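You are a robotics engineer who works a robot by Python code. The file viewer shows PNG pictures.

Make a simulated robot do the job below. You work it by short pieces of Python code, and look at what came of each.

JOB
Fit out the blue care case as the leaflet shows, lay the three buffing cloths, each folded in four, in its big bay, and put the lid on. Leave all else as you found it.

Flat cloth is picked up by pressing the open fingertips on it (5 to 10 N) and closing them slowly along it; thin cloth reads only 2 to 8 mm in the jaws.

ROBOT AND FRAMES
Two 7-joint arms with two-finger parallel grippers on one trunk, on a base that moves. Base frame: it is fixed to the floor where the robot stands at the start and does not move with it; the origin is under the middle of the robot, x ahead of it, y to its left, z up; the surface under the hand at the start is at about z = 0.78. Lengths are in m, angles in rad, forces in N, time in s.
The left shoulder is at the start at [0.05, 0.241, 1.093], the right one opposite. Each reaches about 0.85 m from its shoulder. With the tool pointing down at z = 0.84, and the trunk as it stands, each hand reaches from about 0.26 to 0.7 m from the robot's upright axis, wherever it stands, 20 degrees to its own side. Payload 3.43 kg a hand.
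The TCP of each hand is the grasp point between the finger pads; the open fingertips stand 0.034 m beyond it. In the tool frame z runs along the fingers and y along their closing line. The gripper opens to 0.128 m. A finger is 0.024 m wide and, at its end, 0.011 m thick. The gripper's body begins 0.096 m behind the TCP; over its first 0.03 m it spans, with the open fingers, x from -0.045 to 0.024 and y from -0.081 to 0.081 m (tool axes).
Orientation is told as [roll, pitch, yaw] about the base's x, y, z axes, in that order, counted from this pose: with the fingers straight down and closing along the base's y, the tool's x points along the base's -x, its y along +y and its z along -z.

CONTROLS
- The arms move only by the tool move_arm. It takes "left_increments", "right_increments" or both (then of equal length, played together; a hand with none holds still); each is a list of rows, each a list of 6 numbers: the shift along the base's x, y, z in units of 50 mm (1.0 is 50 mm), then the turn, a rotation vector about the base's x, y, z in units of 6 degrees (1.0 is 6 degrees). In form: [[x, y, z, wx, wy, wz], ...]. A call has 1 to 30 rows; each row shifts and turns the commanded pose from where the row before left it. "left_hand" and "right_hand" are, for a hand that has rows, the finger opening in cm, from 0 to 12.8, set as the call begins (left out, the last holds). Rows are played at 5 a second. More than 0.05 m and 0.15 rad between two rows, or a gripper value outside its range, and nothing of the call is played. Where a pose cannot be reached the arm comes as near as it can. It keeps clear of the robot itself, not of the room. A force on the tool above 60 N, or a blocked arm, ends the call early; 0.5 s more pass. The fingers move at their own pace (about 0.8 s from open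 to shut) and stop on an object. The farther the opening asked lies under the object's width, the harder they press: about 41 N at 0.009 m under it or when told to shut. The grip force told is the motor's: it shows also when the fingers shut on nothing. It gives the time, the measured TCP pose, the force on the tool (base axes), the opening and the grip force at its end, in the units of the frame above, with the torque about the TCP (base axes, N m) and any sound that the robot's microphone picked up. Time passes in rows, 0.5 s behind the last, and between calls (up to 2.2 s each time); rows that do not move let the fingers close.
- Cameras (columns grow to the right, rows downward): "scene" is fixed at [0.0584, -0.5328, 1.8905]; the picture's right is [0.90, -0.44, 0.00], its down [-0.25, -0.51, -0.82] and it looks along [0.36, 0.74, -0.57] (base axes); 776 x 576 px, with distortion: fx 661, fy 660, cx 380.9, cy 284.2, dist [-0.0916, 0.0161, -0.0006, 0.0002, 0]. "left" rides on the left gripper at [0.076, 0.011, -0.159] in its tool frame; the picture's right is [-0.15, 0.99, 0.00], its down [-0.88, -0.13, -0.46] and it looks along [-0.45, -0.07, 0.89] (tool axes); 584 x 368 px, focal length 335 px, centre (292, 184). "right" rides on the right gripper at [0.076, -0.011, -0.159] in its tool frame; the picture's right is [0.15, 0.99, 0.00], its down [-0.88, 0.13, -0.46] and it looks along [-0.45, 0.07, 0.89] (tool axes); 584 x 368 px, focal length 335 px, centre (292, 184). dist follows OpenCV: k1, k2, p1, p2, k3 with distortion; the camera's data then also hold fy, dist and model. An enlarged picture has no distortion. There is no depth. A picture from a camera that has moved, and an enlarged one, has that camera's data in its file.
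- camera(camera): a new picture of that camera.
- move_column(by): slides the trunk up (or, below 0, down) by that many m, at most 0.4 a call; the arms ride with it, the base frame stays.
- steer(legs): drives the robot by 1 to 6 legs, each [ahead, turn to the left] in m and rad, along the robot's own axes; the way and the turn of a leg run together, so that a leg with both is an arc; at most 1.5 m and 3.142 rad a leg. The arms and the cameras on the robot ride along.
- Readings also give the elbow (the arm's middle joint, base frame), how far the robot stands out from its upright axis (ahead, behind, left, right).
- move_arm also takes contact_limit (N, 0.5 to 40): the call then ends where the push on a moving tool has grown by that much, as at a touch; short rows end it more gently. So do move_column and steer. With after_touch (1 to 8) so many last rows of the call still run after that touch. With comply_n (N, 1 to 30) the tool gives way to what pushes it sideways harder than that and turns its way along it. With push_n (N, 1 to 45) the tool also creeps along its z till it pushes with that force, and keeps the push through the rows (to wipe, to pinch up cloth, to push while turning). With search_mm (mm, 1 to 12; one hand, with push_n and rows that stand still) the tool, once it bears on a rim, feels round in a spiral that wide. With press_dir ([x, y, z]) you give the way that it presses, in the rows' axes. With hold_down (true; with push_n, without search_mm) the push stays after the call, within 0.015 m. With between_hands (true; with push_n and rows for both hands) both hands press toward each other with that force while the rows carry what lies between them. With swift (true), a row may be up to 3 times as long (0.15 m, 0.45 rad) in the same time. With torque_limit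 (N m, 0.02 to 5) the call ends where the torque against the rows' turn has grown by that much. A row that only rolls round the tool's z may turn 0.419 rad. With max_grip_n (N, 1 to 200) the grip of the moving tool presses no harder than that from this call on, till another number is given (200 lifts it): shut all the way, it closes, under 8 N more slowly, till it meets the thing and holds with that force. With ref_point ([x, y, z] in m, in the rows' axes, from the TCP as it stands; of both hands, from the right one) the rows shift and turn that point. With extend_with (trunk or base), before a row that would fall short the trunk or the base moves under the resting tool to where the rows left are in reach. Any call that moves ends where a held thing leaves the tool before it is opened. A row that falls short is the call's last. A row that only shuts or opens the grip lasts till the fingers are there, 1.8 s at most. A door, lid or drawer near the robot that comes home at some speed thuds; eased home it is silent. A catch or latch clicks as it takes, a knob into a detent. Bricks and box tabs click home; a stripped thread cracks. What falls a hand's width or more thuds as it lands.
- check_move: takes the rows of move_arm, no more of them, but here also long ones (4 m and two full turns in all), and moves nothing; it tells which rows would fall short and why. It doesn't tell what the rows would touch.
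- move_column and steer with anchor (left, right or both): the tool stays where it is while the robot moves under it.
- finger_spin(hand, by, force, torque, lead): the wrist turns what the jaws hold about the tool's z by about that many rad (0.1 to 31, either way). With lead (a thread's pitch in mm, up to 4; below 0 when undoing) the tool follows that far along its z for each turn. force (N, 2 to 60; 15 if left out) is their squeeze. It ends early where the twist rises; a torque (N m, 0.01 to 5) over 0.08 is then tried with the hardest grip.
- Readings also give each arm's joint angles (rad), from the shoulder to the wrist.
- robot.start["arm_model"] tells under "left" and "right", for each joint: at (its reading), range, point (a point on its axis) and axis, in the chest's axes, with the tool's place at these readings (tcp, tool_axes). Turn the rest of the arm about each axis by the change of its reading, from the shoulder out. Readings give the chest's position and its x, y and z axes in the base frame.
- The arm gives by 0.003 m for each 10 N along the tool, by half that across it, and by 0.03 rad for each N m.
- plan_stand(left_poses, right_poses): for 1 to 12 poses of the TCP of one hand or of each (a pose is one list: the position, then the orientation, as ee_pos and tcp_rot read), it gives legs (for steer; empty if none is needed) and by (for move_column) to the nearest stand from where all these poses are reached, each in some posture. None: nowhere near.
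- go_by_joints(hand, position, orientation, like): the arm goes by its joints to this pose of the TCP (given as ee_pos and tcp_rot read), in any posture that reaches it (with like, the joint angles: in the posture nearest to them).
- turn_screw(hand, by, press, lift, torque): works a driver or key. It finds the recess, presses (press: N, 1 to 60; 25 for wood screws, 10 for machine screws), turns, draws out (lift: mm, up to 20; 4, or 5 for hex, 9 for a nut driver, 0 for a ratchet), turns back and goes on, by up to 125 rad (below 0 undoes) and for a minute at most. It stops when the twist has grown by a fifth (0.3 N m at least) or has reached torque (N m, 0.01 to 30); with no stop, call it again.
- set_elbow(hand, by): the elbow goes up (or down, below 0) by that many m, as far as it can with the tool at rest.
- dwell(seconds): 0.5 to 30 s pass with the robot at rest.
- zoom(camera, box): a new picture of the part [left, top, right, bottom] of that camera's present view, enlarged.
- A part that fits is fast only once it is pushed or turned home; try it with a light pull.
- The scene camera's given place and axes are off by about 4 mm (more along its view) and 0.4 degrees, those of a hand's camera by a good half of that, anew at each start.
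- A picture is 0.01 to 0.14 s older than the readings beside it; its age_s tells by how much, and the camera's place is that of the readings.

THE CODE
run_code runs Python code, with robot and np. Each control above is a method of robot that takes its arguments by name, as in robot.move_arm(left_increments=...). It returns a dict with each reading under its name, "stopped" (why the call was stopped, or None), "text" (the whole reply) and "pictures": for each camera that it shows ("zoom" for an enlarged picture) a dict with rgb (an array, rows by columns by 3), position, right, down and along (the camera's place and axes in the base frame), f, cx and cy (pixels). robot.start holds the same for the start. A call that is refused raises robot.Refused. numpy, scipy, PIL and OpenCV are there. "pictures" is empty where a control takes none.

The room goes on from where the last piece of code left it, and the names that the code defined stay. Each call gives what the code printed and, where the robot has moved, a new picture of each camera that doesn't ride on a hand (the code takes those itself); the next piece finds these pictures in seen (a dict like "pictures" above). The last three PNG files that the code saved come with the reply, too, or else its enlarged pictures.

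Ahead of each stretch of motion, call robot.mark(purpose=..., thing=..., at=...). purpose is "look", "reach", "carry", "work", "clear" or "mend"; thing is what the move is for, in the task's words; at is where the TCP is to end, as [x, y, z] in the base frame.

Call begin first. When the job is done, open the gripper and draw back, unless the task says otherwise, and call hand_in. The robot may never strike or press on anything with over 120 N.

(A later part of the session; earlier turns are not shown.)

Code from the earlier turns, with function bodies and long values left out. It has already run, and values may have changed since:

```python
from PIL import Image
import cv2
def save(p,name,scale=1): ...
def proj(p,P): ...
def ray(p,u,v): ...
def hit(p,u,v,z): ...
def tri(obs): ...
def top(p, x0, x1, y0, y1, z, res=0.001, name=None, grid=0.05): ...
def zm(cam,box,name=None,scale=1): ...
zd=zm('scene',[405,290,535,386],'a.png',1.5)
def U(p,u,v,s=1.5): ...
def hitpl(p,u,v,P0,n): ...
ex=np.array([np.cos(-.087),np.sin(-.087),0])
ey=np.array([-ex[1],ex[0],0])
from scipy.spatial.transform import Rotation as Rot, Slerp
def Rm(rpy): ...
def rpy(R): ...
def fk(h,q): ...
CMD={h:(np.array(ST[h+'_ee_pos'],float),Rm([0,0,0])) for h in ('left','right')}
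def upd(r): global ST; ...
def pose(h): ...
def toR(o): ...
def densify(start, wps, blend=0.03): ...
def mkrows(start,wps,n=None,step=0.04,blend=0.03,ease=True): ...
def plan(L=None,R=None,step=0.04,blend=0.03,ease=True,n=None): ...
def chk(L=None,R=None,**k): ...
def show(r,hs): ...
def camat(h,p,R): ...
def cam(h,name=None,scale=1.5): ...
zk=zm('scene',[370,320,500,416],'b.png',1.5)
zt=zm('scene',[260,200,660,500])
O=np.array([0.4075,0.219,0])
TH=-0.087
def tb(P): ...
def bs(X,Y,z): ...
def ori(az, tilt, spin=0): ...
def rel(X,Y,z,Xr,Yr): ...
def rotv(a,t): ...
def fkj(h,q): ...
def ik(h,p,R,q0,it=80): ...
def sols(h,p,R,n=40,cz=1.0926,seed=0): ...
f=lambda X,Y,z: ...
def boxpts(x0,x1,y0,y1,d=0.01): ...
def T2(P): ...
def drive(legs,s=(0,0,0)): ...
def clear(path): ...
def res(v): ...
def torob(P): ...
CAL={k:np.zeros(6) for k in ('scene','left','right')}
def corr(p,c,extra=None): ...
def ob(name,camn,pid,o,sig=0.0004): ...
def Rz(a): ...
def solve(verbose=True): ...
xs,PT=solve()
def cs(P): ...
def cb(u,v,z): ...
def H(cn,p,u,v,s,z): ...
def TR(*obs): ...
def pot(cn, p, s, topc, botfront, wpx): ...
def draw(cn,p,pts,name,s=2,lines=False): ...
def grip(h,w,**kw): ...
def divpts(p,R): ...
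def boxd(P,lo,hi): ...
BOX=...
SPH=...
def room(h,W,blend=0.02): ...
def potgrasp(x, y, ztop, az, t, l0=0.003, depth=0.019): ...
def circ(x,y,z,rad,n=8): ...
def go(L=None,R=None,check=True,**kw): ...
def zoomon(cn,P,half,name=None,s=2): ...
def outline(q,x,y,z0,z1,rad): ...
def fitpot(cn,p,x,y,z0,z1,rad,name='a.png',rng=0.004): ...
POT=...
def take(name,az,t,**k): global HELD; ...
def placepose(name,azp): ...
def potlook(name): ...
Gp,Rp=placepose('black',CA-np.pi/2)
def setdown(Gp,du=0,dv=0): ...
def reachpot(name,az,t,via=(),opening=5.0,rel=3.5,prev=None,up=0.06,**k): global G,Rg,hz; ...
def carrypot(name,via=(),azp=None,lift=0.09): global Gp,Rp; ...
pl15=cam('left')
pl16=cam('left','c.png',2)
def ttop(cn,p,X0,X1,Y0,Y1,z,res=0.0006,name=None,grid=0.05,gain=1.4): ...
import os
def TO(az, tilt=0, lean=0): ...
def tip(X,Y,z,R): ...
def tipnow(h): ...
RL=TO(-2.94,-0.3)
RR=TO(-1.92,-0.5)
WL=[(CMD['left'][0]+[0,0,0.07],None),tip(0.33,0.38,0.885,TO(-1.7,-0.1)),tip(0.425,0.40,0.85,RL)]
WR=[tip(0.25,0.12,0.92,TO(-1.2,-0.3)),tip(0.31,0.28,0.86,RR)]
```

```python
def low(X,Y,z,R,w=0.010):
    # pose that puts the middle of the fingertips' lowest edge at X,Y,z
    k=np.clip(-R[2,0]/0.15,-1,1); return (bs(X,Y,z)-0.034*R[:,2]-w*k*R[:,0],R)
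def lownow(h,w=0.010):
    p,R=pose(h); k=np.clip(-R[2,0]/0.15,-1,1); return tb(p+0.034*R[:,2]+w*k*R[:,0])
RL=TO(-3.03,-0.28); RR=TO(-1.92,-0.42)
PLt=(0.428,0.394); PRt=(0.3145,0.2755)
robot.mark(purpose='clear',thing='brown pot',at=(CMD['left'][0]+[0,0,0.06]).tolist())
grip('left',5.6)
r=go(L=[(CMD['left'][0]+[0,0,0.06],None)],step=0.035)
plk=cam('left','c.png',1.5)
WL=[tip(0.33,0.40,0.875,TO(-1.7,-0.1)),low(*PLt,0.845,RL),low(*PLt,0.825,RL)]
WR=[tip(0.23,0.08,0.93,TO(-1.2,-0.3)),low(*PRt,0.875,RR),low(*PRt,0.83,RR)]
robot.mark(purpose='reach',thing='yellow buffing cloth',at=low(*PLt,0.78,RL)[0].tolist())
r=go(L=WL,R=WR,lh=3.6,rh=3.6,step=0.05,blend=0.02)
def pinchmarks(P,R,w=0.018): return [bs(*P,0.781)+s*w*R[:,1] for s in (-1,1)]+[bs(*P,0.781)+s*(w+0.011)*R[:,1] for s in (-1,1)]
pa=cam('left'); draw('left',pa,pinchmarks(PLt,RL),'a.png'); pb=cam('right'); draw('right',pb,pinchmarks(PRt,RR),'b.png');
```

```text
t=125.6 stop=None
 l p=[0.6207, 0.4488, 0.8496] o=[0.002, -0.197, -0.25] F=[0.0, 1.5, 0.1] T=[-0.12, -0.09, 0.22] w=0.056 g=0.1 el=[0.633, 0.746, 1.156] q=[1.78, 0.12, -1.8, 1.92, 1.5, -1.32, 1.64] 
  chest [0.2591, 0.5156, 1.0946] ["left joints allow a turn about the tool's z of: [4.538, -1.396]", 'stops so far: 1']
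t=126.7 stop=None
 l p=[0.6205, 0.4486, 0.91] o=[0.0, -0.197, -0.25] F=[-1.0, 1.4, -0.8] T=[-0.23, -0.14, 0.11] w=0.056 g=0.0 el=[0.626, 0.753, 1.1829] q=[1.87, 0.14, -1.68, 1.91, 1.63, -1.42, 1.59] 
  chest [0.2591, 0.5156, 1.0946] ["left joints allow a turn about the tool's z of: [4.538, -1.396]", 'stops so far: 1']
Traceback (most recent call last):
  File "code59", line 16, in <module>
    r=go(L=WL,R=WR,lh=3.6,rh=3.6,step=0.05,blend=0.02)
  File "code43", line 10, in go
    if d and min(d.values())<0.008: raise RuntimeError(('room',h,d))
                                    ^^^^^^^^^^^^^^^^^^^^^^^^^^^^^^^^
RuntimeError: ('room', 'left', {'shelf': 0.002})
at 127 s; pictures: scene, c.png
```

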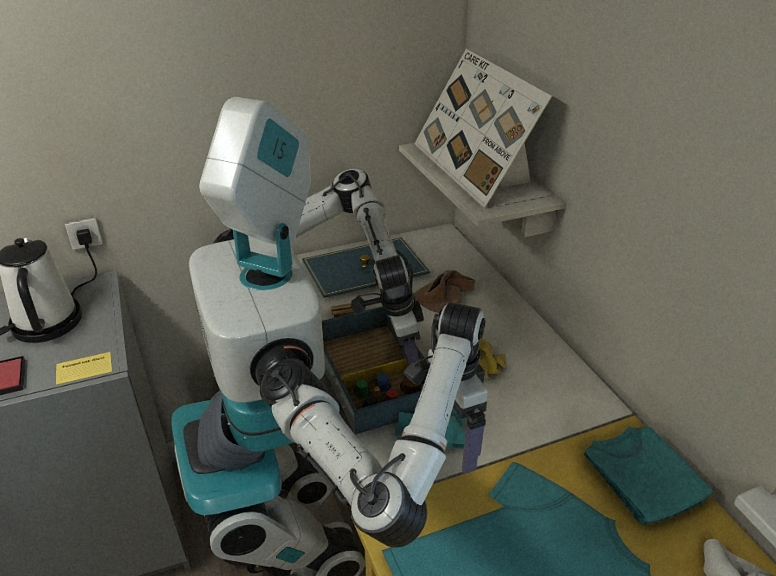

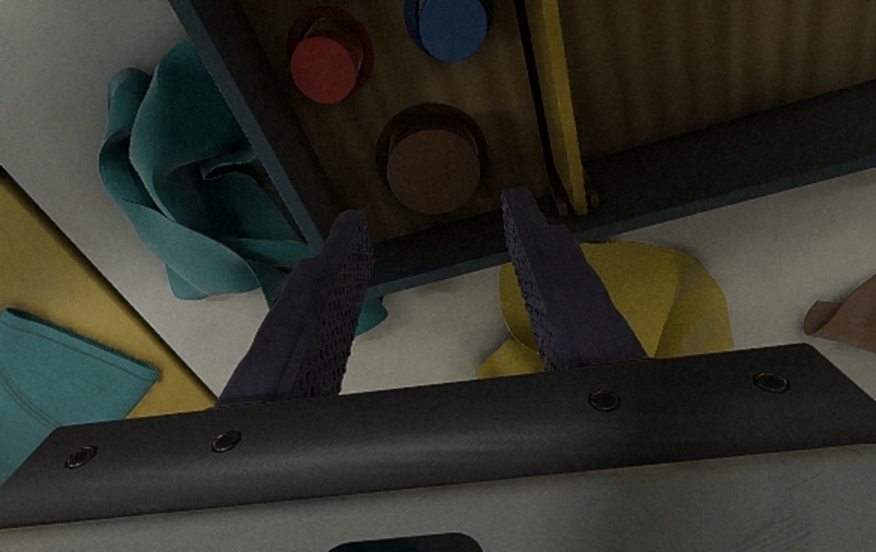

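```python
RL=TO(-3.03,-0.33)
WL=[tip(0.29,0.39,0.878,TO(-1.6,0,0.2)),low(0.38,0.41,0.842,RL),low(*PLt,0.822,RL)]
print(room('left',WL))
r=go(L=WL,R=WR,lh=3.6,rh=3.6,step=0.05,blend=0.02)
def pinchmarks(P,R,w=0.018): return [bs(*P,0.781)+s*w*R[:,1] for s in (-1,1)]+[bs(*P,0.781)+s*(w+0.011)*R[:,1] for s in (-1,1)]
pa=cam('left'); draw('left',pa,pinchmarks(PLt,RL),'a.png'); pb=cam('right'); draw('right',pb,pinchmarks(PRt,RR),'b.png');
```

```text
{'shelf': 0.028}
t=131.6 stop=None
 l p=[0.8669, 0.5742, 0.8576] o=[0.003, 0.33, -3.115] F=[-1.5, 1.3, -0.5] T=[-0.09, -0.41, 0.05] w=0.035 g=0.0 el=[0.629, 0.822, 1.13] q=[1.71, 0.37, -1.83, 1.38, 1.43, -1.25, -1.98]
 r p=[0.7429, 0.4625, 0.865] o=[-0.002, 0.419, -2.004] F=[0.2, -0.4, -0.5] T=[0.03, -0.01, 0.0] w=0.0361 g=0.1 el=[0.557, 0.117, 1.132] q=[1.72, 0.5, -1.8, 1.73, -1.46, 0.97, -0.02] 
  chest [0.2591, 0.5156, 1.0946] ["left joints allow a turn about the tool's z of: [1.047, -5.061]", "right joints allow a turn about the tool's z of: [3.491, -2.967]", 'stops so far: 1']
at 132 s; pictures: scene, a.png, b.png
```

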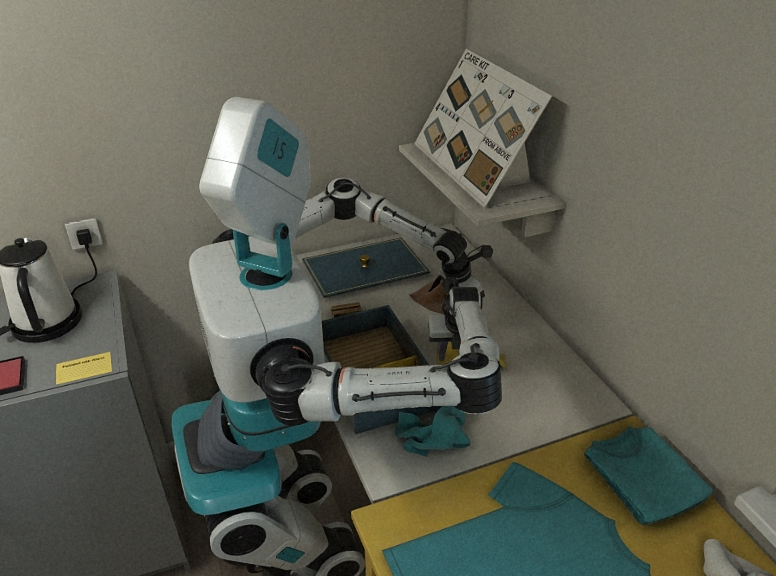

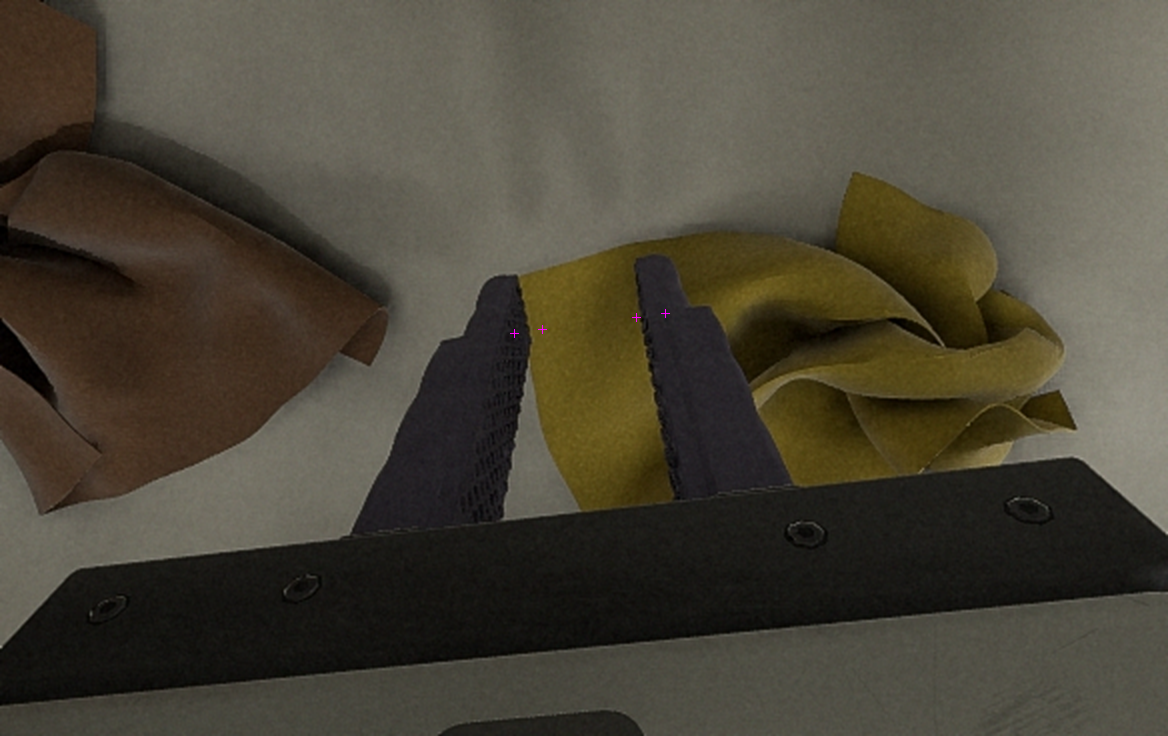

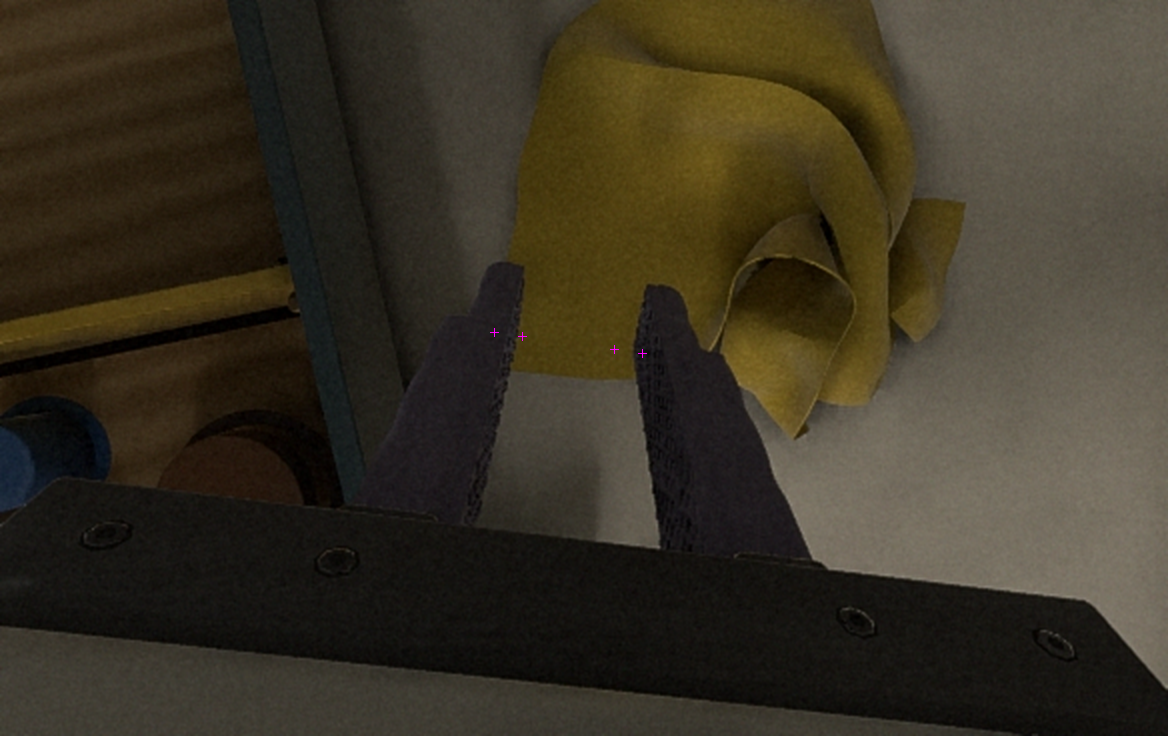

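```python
PLt=(0.431,0.392); PRt=(0.3155,0.277)
r=go(L=[low(*PLt,0.7835,RL)],R=[low(*PRt,0.7835,RR)],step=0.02)
def still(hs,n,**kw):
    a={h+'_increments':[[0.]*6]*n for h in hs}; r=robot.move_arm(**a,**kw); upd(r)
    if 'push_n' in kw or r['stopped']:
        for h in hs: CMD[h]=(pose(h)[0],CMD[h][1])
    show(r,hs); print({h:lownow(h) for h in hs}); return r
robot.mark(purpose='work',thing='yellow buffing cloth',at=low(*PLt,0.78,RL)[0].tolist())
r=still(['left','right'],4,push_n=7,press_dir=[0,0,-1])
r=still(['left','right'],7,push_n=7,press_dir=[0,0,-1],left_hand=0,right_hand=0,max_grip_n=7.5)
pa=cam('left','a.png',2); pb=cam('right','b.png',2)
```

```text
t=132.9 stop=None
 l p=[0.8699, 0.5724, 0.8189] o=[0.003, 0.33, -3.114] F=[-1.5, 1.5, -1.2] T=[-0.2, -0.3, 0.13] w=0.035 g=0.0 el=[0.632, 0.815, 1.113] q=[1.65, 0.35, -1.87, 1.35, 1.4, -1.18, -1.96]
 r p=[0.7436, 0.4634, 0.8183] o=[-0.002, 0.419, -2.004] F=[-0.1, 0.1, -1.3] T=[-0.05, -0.15, 0.0] w=0.0361 g=0.2 el=[0.562, 0.123, 1.113] q=[1.66, 0.48, -1.87, 1.7, -1.52, 0.88, -0.01] 
  chest [0.259, 0.5157, 1.0949] ["left joints allow a turn about the tool's z of: [1.047, -5.061]", "right joints allow a turn about the tool's z of: [2.967, -2.967]", 'stops so far: 1']
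t=133.9 stop=None
 l p=[0.8695, 0.5722, 0.817] o=[0.002, 0.337, -3.114] F=[-2.2, 2.8, 8.1] T=[-0.11, -0.19, 0.14] w=0.035 g=0.3 el=[0.632, 0.814, 1.111] q=[1.65, 0.34, -1.87, 1.35, 1.39, -1.17, -1.96]
 r p=[0.7437, 0.4636, 0.8171] o=[0.002, 0.424, -2.002] F=[-0.1, -1.7, 8.6] T=[-0.03, 0.23, 0.08] w=0.0361 g=0.0 el=[0.562, 0.123, 1.111] q=[1.65, 0.48, -1.87, 1.7, -1.53, 0.88, -0.02] 
  chest [0.2575, 0.5155, 1.0951] ["left joints allow a turn about the tool's z of: [1.047, -5.061]", "right joints allow a turn about the tool's z of: [2.967, -2.967]", 'stops so far: 1']
{'left': array([0.4314, 0.3921, 0.7816]), 'right': array([0.3154, 0.2775, 0.782 ])}
t=138.1 stop=None
 l p=[0.8699, 0.5716, 0.8171] o=[0.0, 0.34, -3.117] F=[-0.2, 2.5, 7.3] T=[-0.26, -0.06, -0.01] w=0.0022 g=8.3 el=[0.632, 0.814, 1.111] q=[1.64, 0.34, -1.87, 1.35, 1.38, -1.18, -1.96]
 r p=[0.7449, 0.4641, 0.8171] o=[0.003, 0.424, -2.009] F=[0.9, -0.3, 7.1] T=[-0.07, 0.04, 0.03] w=0.0022 g=9.1 el=[0.562, 0.124, 1.111] q=[1.65, 0.48, -1.87, 1.7, -1.54, 0.88, -0.0] 
  chest [0.2579, 0.5156, 1.0949] ["left joints allow a turn about the tool's z of: [1.047, -5.061]", "right joints allow a turn about the tool's z of: [2.967, -2.967]", 'stops so far: 1']
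{'left': array([0.4319, 0.3917, 0.7817]), 'right': array([0.3166, 0.278 , 0.782 ])}
at 138 s; pictures: scene, a.png, b.png
```

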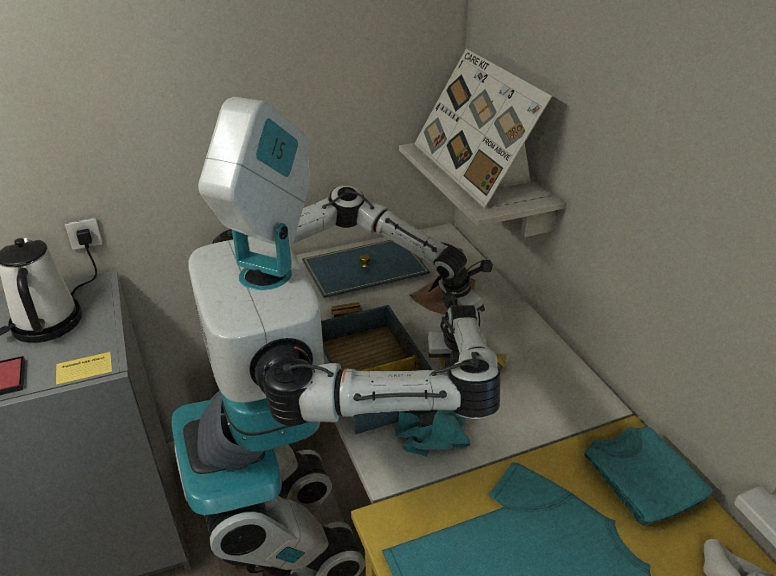

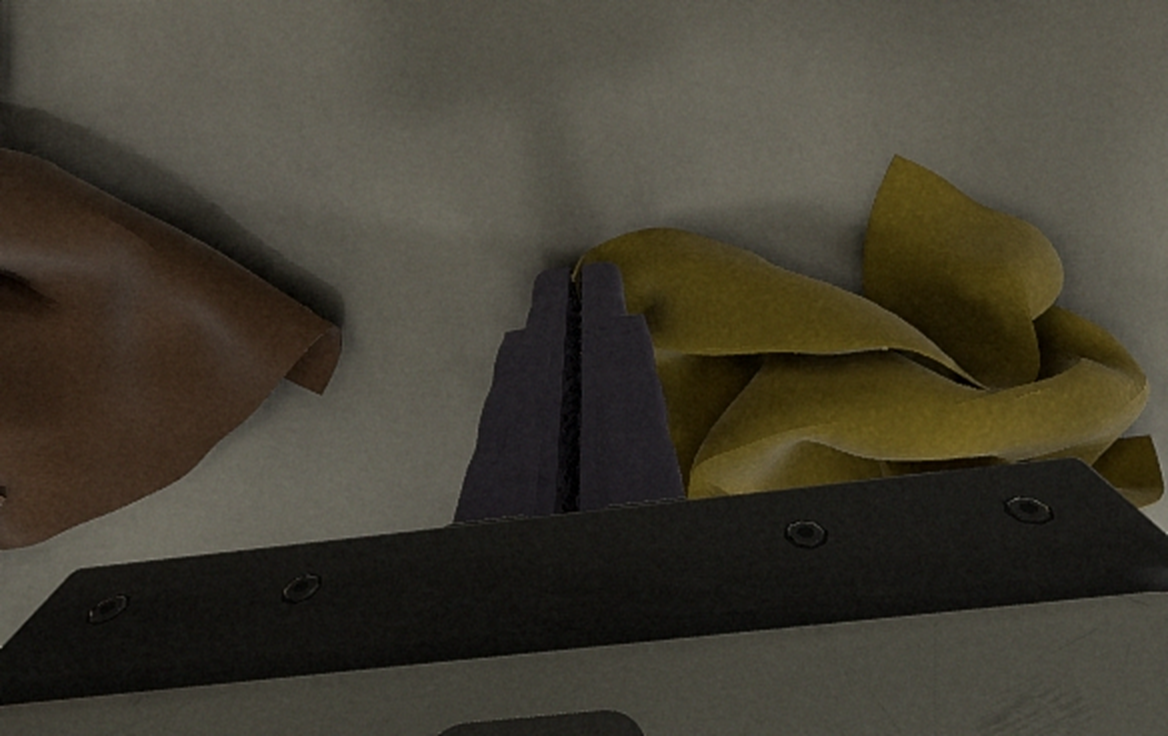

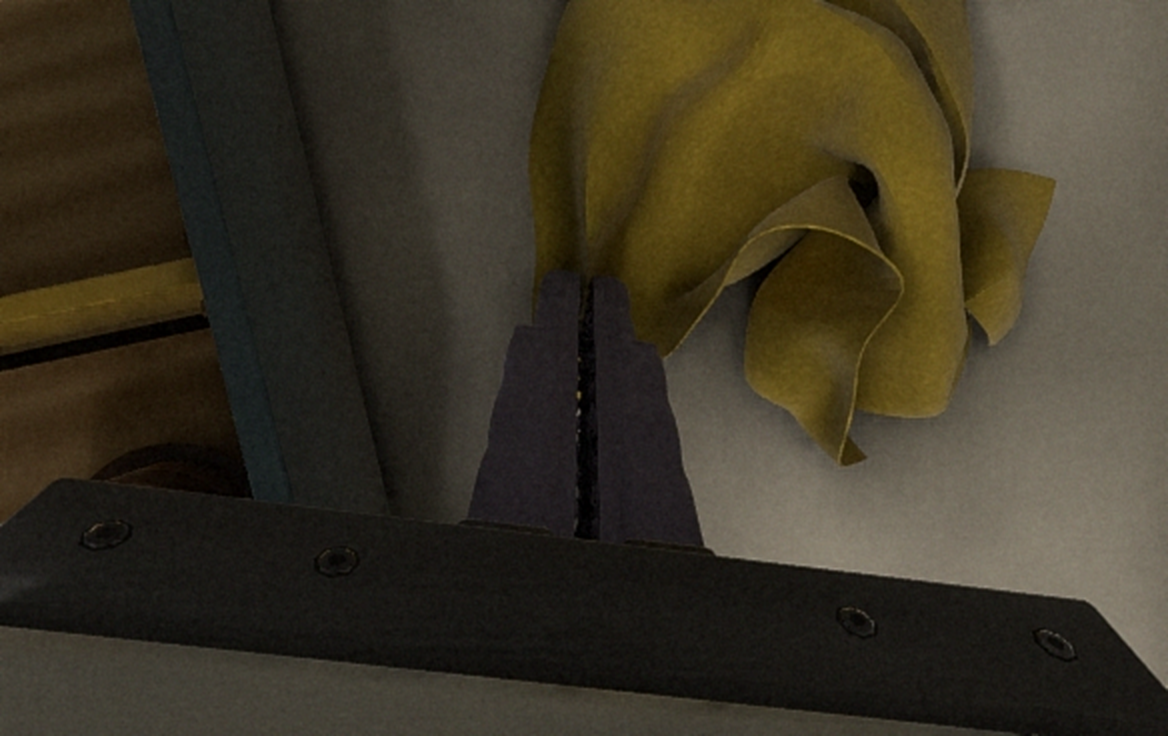

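```python
def plan2(WL,WR,step=0.035,blend=0.02,ease=True,n=None):
    W={'left':WL,'right':WR}; P={};Rs={}
    for h in W:
        P[h]=[CMD[h][0]]; Rs[h]=[CMD[h][1]]
        for w in W[h]:
            if w is None: P[h].append(P[h][-1]); Rs[h].append(Rs[h][-1])
            else: P[h].append(np.array(w[0],float)); Rs[h].append(Rs[h][-1] if w[1] is None else toR(w[1]))
        P[h]=[p+0.034*R[:,2] for p,R in zip(P[h],Rs[h])]
    L=[0]
    for i in range(1,len(WL)+1): L.append(L[-1]+max(max(np.linalg.norm(P[h][i]-P[h][i-1]),Rot.from_matrix(Rs[h][i]@Rs[h][i-1].T).magnitude()*0.30,1e-5) for h in W))
    L=np.array(L); s=np.linspace(0,L[-1],max(int(L[-1]/0.001),20)+1)
    if n is None: n=int(np.ceil(L[-1]/step))+(1 if ease and L[-1]>step else 0)
    w=np.ones(n)
    if ease and n>=3: w[0]=w[-1]=0.55
    t=np.clip(np.r_[0,np.cumsum(w)/w.sum()]*L[-1],0,L[-1]); out={}; T={}
    for h in W:
        X=np.stack([np.interp(s,L,np.array(P[h])[:,k]) for k in range(3)],-1); m=min(int(blend/(s[1]-s[0])),len(s)-1)
        if m>0 and len(L)>2:
            Xp=np.vstack([2*X[0]-X[m:0:-1],X,2*X[-1]-X[-2:-m-2:-1]]); X=np.stack([np.convolve(Xp[:,j],np.ones(2*m+1)/(2*m+1),'valid') for j in range(3)],-1)
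        T[h]=np.stack([np.interp(t,s,X[:,k]) for k in range(3)],-1); R=Slerp(L,Rot.from_matrix(np.array(Rs[h])))(t); Rmx=R.as_matrix(); Q=T[h]-0.034*Rmx[:,:,2]
        rows=[[float(x) for x in list((Q[i+1]-Q[i])/0.05)+list((R[i+1]*R[i].inv()).as_rotvec()/np.radians(6))] for i in range(n)]
        out[h]=(rows,(Q[-1],Rmx[-1]),Q,Rmx)
    return out,np.linalg.norm(T['left']-T['right'],axis=1)
def chk2(WL,WR,**k):
    pl,d=plan2(WL,WR,**k)
    if len(pl['left'][0])>30: pl,_=plan2(WL,WR,n=30,blend=k.get('blend',0.02))
    rm={}; mind=9
    for h in pl:
        for p,R in zip(pl[h][2],pl[h][3]):
            for c,rad in SPH:
                Pt=tb(p+R@np.array(c))
                for kk,(lo,hi) in BOX.items(): rm[h[0]+kk]=min(rm.get(h[0]+kk,9),round(float(boxd(Pt,lo,hi)-rad),3))
    t=robot.check_move(**{h+'_increments':v[0] for h,v in pl.items()})['text']; rm={k:v for k,v in rm.items() if v<0.05}
    print(t,rm,'tip dist %.3f..%.3f end %.3f'%(d.min(),d.max(),d[-1]))
    return 'every row' in t and (not rm or min(rm.values())>0.008)
def go2(WL,WR,step=0.035,blend=0.02,ease=True,lh=None,rh=None,pad=0,**kw):
    if not chk2(WL,WR,step=step,blend=blend,ease=ease): raise RuntimeError('check')
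    pl,d=plan2(WL,WR,step,blend,ease); rows={h:v[0]+[[0.]*6]*pad for h,v in pl.items()}
    for i in range(0,len(rows['left']),30):
        a={h+'_increments':v[i:i+30] for h,v in rows.items()}
        if lh is not None: a['left_hand']=lh
        if rh is not None: a['right_hand']=rh
        r=robot.move_arm(**a,**kw); upd(r)
        if r['stopped']: break
    for h in pl:
        CMD[h]=pose(h) if r['stopped'] or np.linalg.norm(pose(h)[0]-pl[h][1][0])>0.012 else pl[h][1]
    show(r,['left','right']); print({h:tipnow(h) for h in pl}); return r
print(tipnow('left'),tipnow('right'))
HL=lambda lean: TO(-np.pi/2,-0.30,lean); HR=lambda lean: TO(-np.pi/2,-0.36,lean)
WL=[tip(0.425,0.38,0.83,TO(-2.9,-0.33,0.08)),tip(0.385,0.34,0.92,TO(-2.1,-0.3,0.35)),tip(0.36,0.322,1.025,HL(0.45))]
WR=[tip(0.325,0.25,0.84,TO(-1.92,-0.42,0.1)),tip(0.35,0.16,0.925,TO(-1.75,-0.4,0.3)),tip(0.36,0.115,1.025,HR(0.45))]
chk2(WL,WR)
chk2(WL+[tip(0.5,0.322,0.86,HL(0.65)),tip(0.35,0.322,0.79,HL(0.3))],WR+[tip(0.5,0.115,0.86,HR(0.65)),tip(0.35,0.115,0.79,HR(0.3))])
```

```text
[0.4413 0.3927 0.785 ] [0.3197 0.2866 0.7861]
every row is in reach {'lshelf': 0.024} tip dist 0.161..0.207 end 0.207
every row is in reach {'lshelf': 0.023} tip dist 0.161..0.207 end 0.207
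at 138 s; pictures: scene
```

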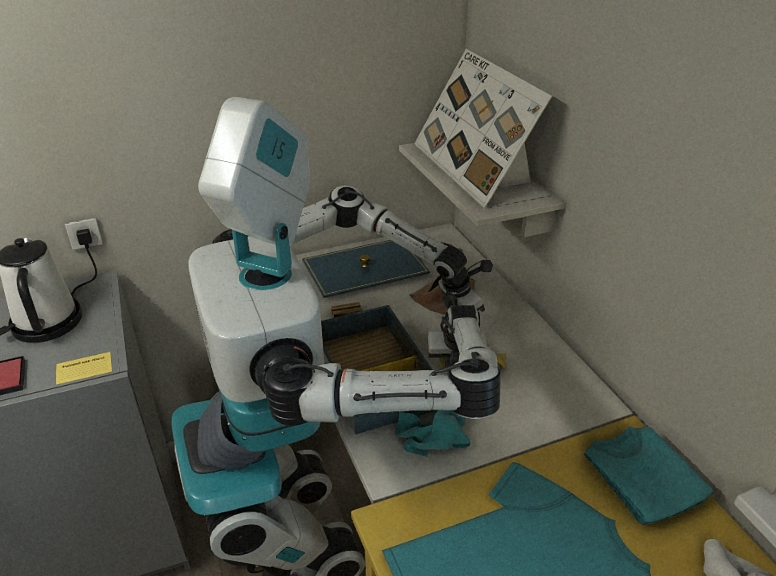

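```python
robot.mark(purpose='work',thing='yellow buffing cloth',at=WL[-1][0].tolist())
r=go2(WL,WR,step=0.028,lh=0,rh=0,max_grip_n=30)
pa=cam('left','a.png',1.5); pb=cam('right','b.png',1.5); zs=zm('scene',[380,250,600,440],'c.png',1.3)
```

```text
every row is in reach {'lshelf': 0.023} tip dist 0.161..0.207 end 0.207
t=142.4 stop=None
 l p=[0.7786, 0.5002, 1.0483] o=[0.473, 0.272, -1.524] F=[0.6, 1.8, -0.4] T=[-0.28, 0.08, -0.16] w=0.0022 g=24.2 el=[0.607, 0.731, 1.231] q=[2.03, 0.07, -1.65, 1.4, 1.51, -1.79, -0.25]
 r p=[0.7605, 0.2909, 1.0483] o=[0.471, 0.325, -1.496] F=[1.6, 1.6, -4.1] T=[0.02, -0.06, 0.06] w=0.002 g=23.3 el=[0.443, 0.016, 1.183] q=[2.05, 0.96, -1.68, 1.83, -1.33, 1.21, -0.74] 
  chest [0.2592, 0.5156, 1.0952] ["left joints allow a turn about the tool's z of: [2.618, -3.316]", "right joints allow a turn about the tool's z of: [4.014, -2.269]", 'stops so far: 1']
{'left': array([0.3595, 0.3225, 1.0191]), 'right': array([0.3591, 0.1143, 1.0196])}
at 143 s; pictures: scene, a.png, b.png, c.png
```

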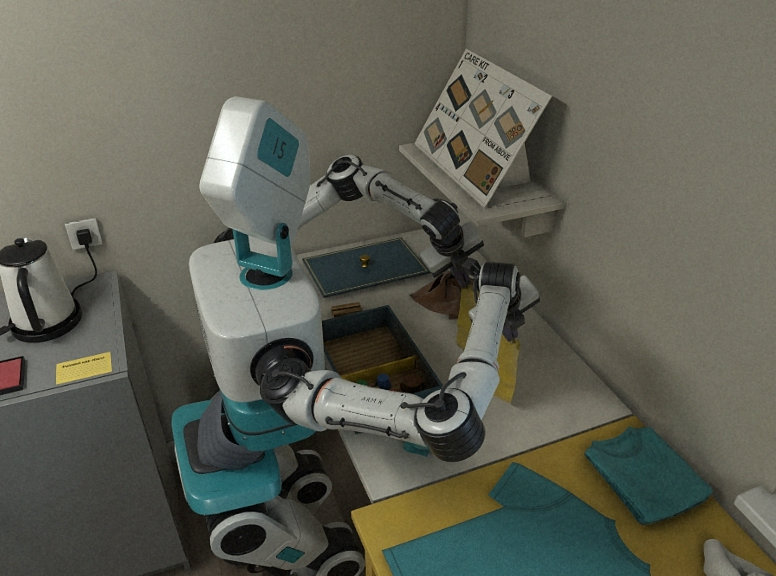

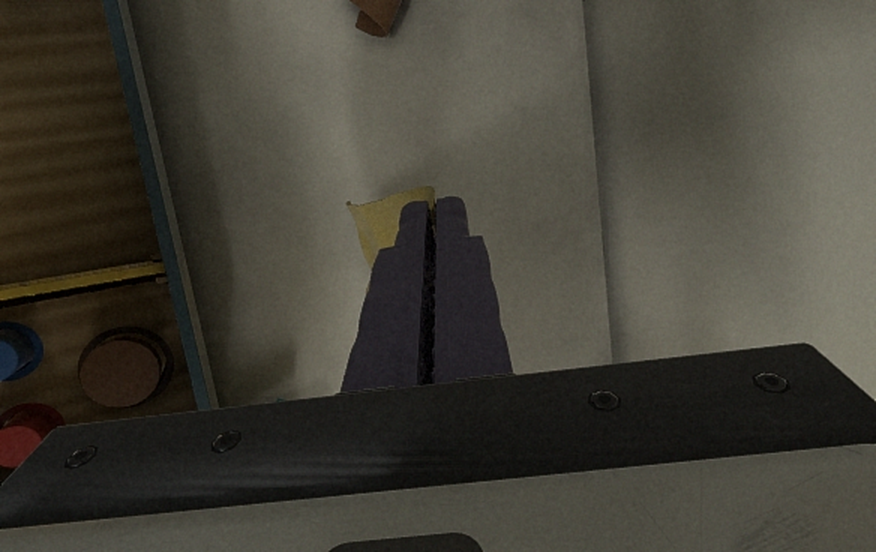

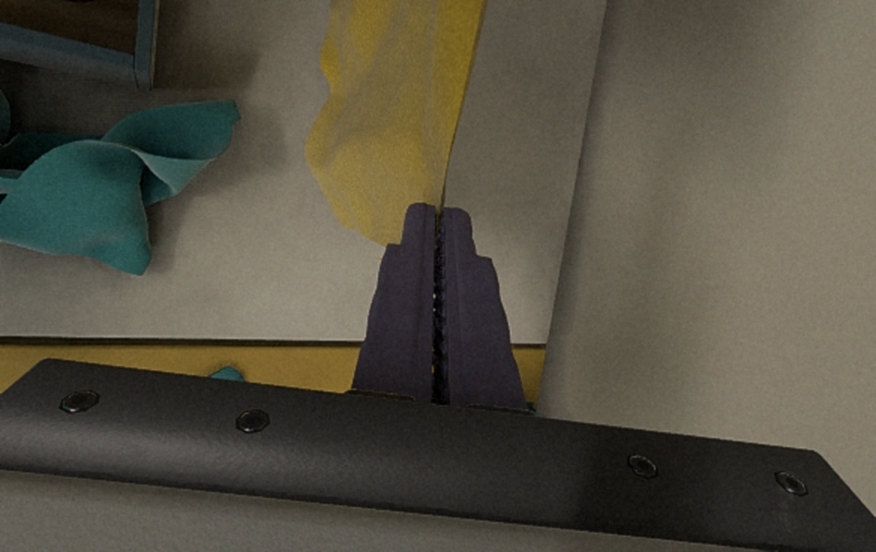

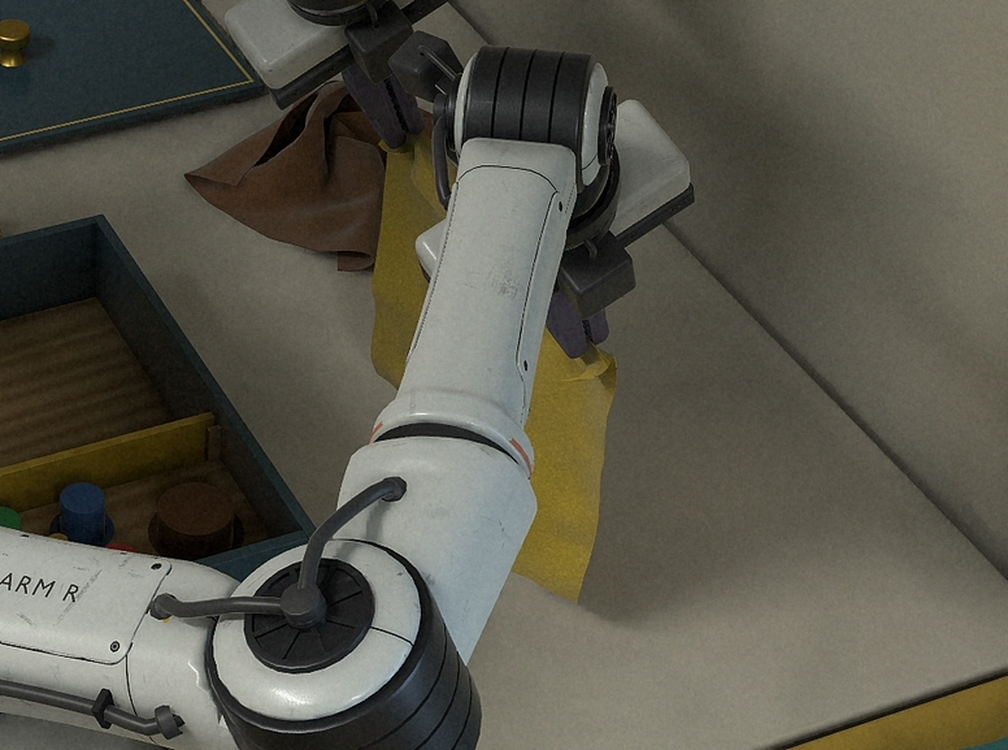

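```python
X_,e=TR(('left',pa,347,203,1.5),('scene',zs,372,358,1.3)); print(tb(X_),e)
q=corr(zs,CAL['scene'])
for X in (0.34,0.36,0.38): print(X,tb(hitpl(q,*U(zs,579,602,1.3)[1:],bs(X,0,0),ex)),tb(hitpl(q,*U(zs,615,362,1.3)[1:],bs(X,0,0),ex)))
for z in (0.79,0.81): print(z,[tb(H('right',pb,*uv,1.5,z)) for uv in [(388,245),(305,155),(330,0)]])
z1=zm('scene',[470,320,560,415],'a.png',1.3); z2=zm('left',[215,100,330,190],'b.png',1.5)
```

```text
[0.367  0.3385 0.8243] [array([-3.2, -0.6]), array([ 4.3, -0.9])]
0.34 [0.34   0.0533 0.8801] [0.34   0.0539 1.0498]
0.36 [0.36   0.0801 0.8476] [0.36   0.0807 1.0227]
0.38 [0.38   0.1069 0.8151] [0.38   0.1075 0.9957]
0.79 [array([0.4397, 0.0932, 0.79  ]), array([0.3583, 0.1571, 0.79  ]), array([0.3639, 0.2773, 0.79  ])]
0.81 [array([0.4309, 0.0945, 0.81  ]), array([0.3535, 0.1553, 0.81  ]), array([0.3588, 0.2697, 0.81  ])]
at 144 s; pictures: a.png, b.png
```

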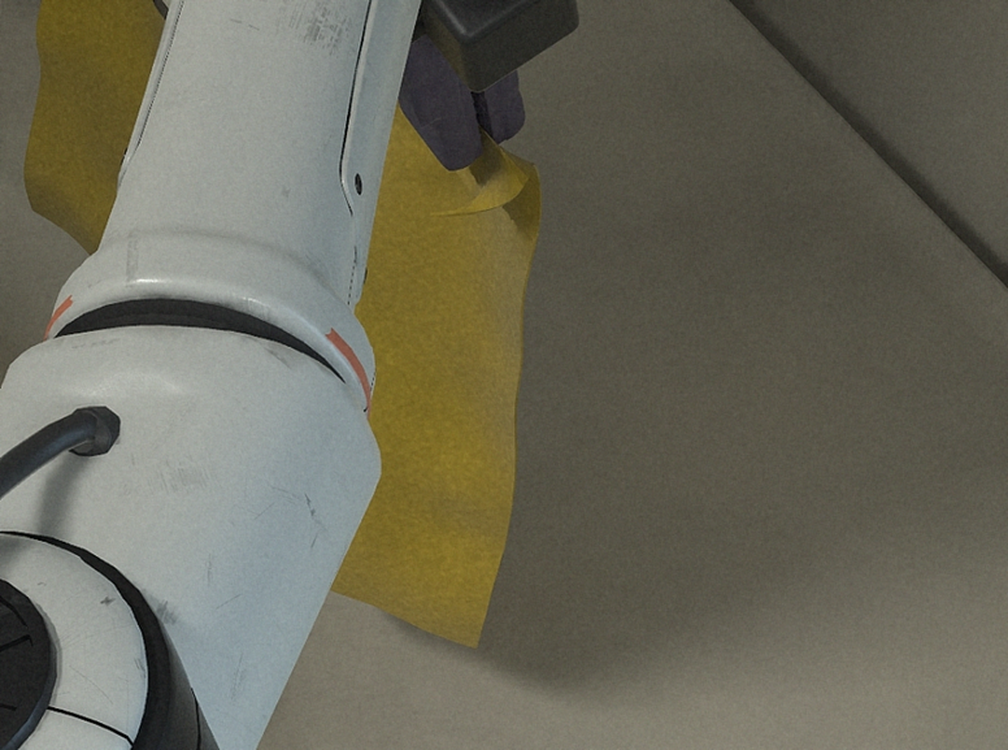

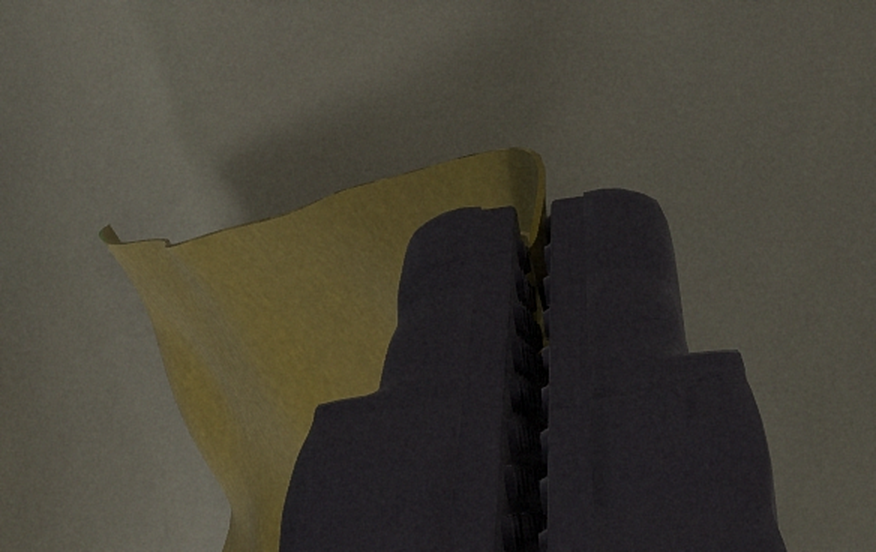

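```python
YL,YR=0.324,0.114
def both(seq,YL,YR): return [tip(X,YL,z,HL(le)) for X,z,le in seq],[tip(X,YR,z,HR(le)) for X,z,le in seq]
WL,WR=both([(0.368,0.99,0.47),(0.41,0.963,0.52),(0.47,0.92,0.6),(0.53,0.865,0.68)],YL,YR)
robot.mark(purpose='work',thing='yellow buffing cloth',at=WL[-1][0].tolist())
r=go2(WL,WR,step=0.02)
pa=cam('left','a.png',1.5); pb=cam('right','b.png',1.5); zs=zm('scene',[420,300,590,430],'c.png',1.3)
```

```text
every row is in reach {'lshelf': 0.044} tip dist 0.207..0.210 end 0.210
t=147.4 stop=None
 l p=[0.9418, 0.4871, 0.8842] o=[0.705, 0.232, -1.463] F=[-2.3, 1.2, 0.5] T=[-0.52, -0.12, -0.38] w=0.0022 g=23.5 el=[0.628, 0.674, 1.114] q=[1.66, -0.11, -1.9, 0.89, 1.1, -1.31, -0.33]
 r p=[0.9237, 0.2756, 0.8832] o=[0.71, 0.276, -1.424] F=[0.9, 3.4, -1.7] T=[-0.1, -0.18, -0.06] w=0.002 g=23.6 el=[0.519, 0.062, 1.104] q=[1.62, 0.72, -1.78, 1.38, -1.63, 0.66, -0.97] 
  chest [0.2591, 0.5156, 1.0951] ["left joints allow a turn about the tool's z of: [2.618, -3.491]", "right joints allow a turn about the tool's z of: [4.014, -1.92]", 'stops so far: 1']
{'left': array([0.5294, 0.3236, 0.859 ]), 'right': array([0.5293, 0.1132, 0.8584])}
at 147 s; pictures: scene, a.png, b.png, c.png
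```

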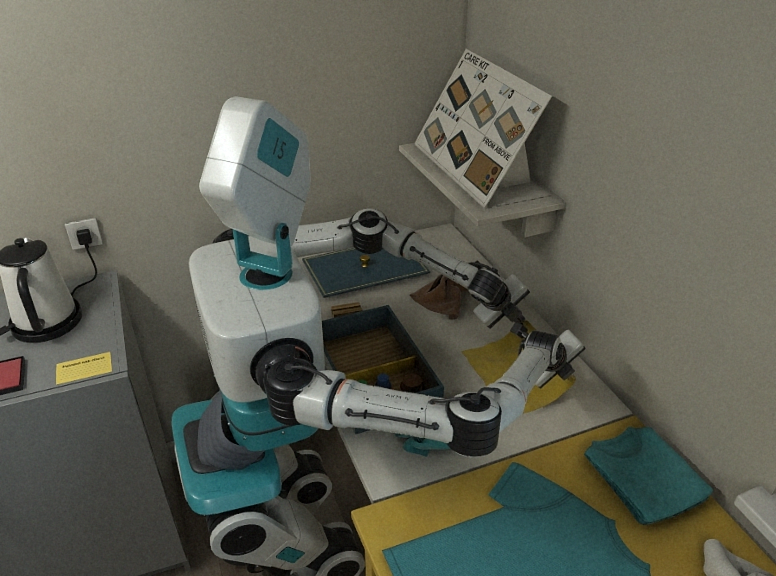

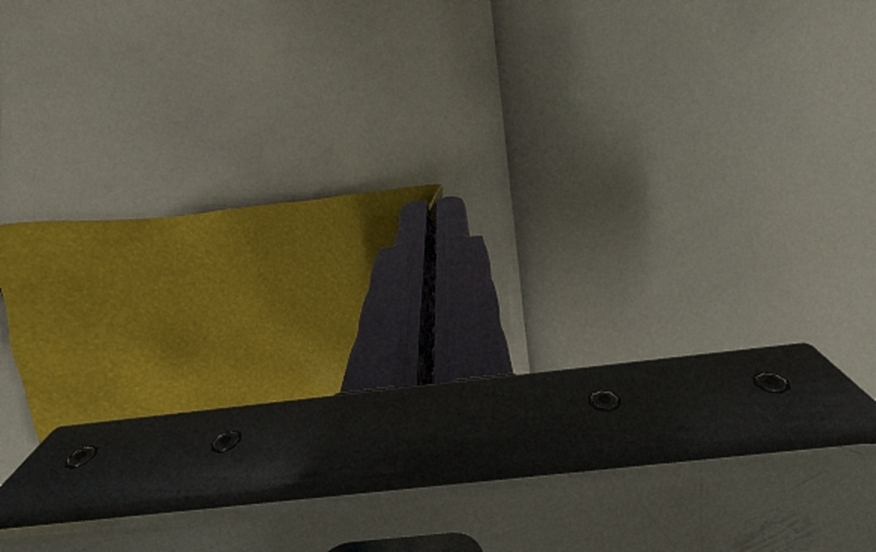

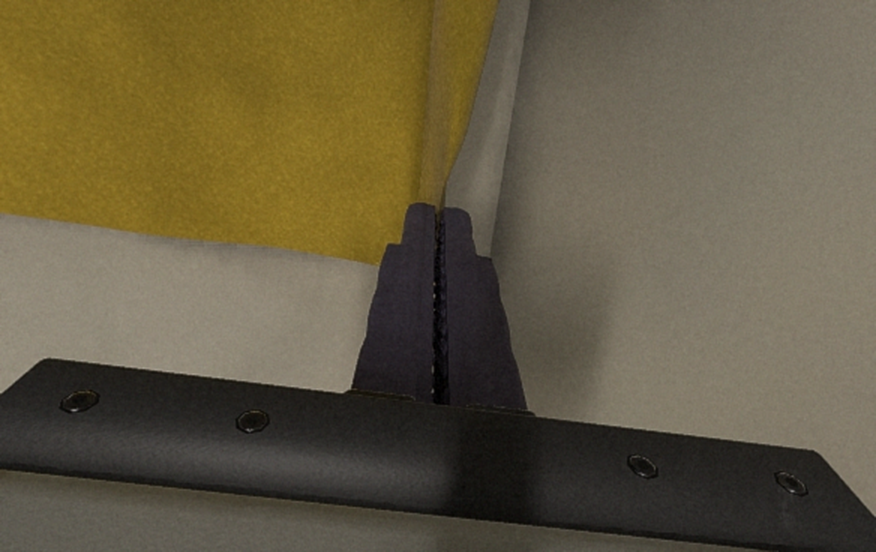

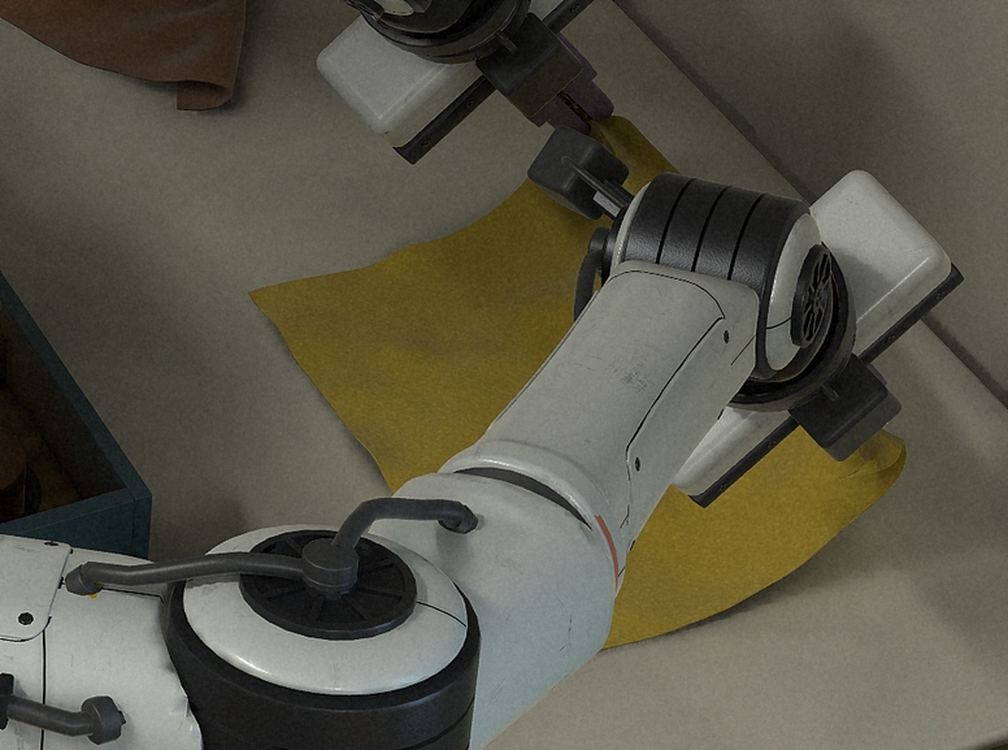

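```python
def sync(hs=('left','right')):
    for h in hs:
        p,R=pose(h)
        if np.linalg.norm(p-CMD[h][0])>0.0015: CMD[h]=(p,CMD[h][1])
        if Rot.from_matrix(R@CMD[h][1].T).magnitude()>0.015: CMD[h]=(CMD[h][0],R)
sync()
print([tb(H('scene',zs,*uv,1.3,0.781)).round(4).tolist() for uv in [(248,293),(393,490),(410,246),(600,650),(690,626)]])
print([tb(H('left',pa,*uv,1.5,0.781)).round(4).tolist() for uv in [(0,225),(160,218),(3,295),(39,440)]])
print([tb(H('right',pb,*uv,1.5,0.781)).round(4).tolist() for uv in [(0,213),(150,233)]])
```

```text
[[0.38, 0.3455, 0.781], [0.3785, 0.209, 0.781], [0.4642, 0.3474, 0.781], [0.4109, 0.0966, 0.781], [0.452, 0.0946, 0.781]]
[[0.3879, 0.3475, 0.781], [0.4404, 0.3428, 0.781], [0.3832, 0.3218, 0.781], [0.3816, 0.2636, 0.781]]
[[0.3968, 0.1, 0.781], [0.4435, 0.0973, 0.781]]
at 147 s; pictures: none, as the robot has not moved
```

```python
YL,YR=0.326,0.115
WL,WR=both([(0.495,0.864,0.55),(0.455,0.838,0.38),(0.427,0.805,0.24),(0.420,0.792,0.2)],YL,YR)
robot.mark(purpose='work',thing='yellow buffing cloth',at=WL[-1][0].tolist())
r=go2(WL,WR,step=0.016,blend=0.01); sync()
pa=cam('left','a.png',1.5); pb=cam('right','b.png',1.5); zs=zm('scene',[420,300,590,430],'c.png',1.3)
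```

```text
every row is in reach {} tip dist 0.210..0.211 end 0.211
t=150.1 stop=None
 l p=[0.8465, 0.4984, 0.825] o=[0.211, 0.291, -1.597] F=[-2.1, -2.0, -0.6] T=[0.04, -0.32, 0.01] w=0.0022 g=23.6 el=[0.631, 0.68, 1.094] q=[1.58, -0.09, -1.8, 0.89, 1.4, -1.54, -0.55]
 r p=[0.8279, 0.2865, 0.8247] o=[0.215, 0.354, -1.58] F=[1.3, 3.4, 0.9] T=[-0.06, 0.09, 0.1] w=0.002 g=23.8 el=[0.52, 0.062, 1.098] q=[1.6, 0.72, -1.79, 1.39, -1.32, 1.0, -1.02] 
  chest [0.2589, 0.5157, 1.0954] ["left joints allow a turn about the tool's z of: [2.443, -3.491]", "right joints allow a turn about the tool's z of: [4.363, -1.92]", 'stops so far: 1']
{'left': array([0.4196, 0.3264, 0.7932]), 'right': array([0.4193, 0.1158, 0.7935])}
at 150 s; pictures: scene, a.png, b.png, c.png
```

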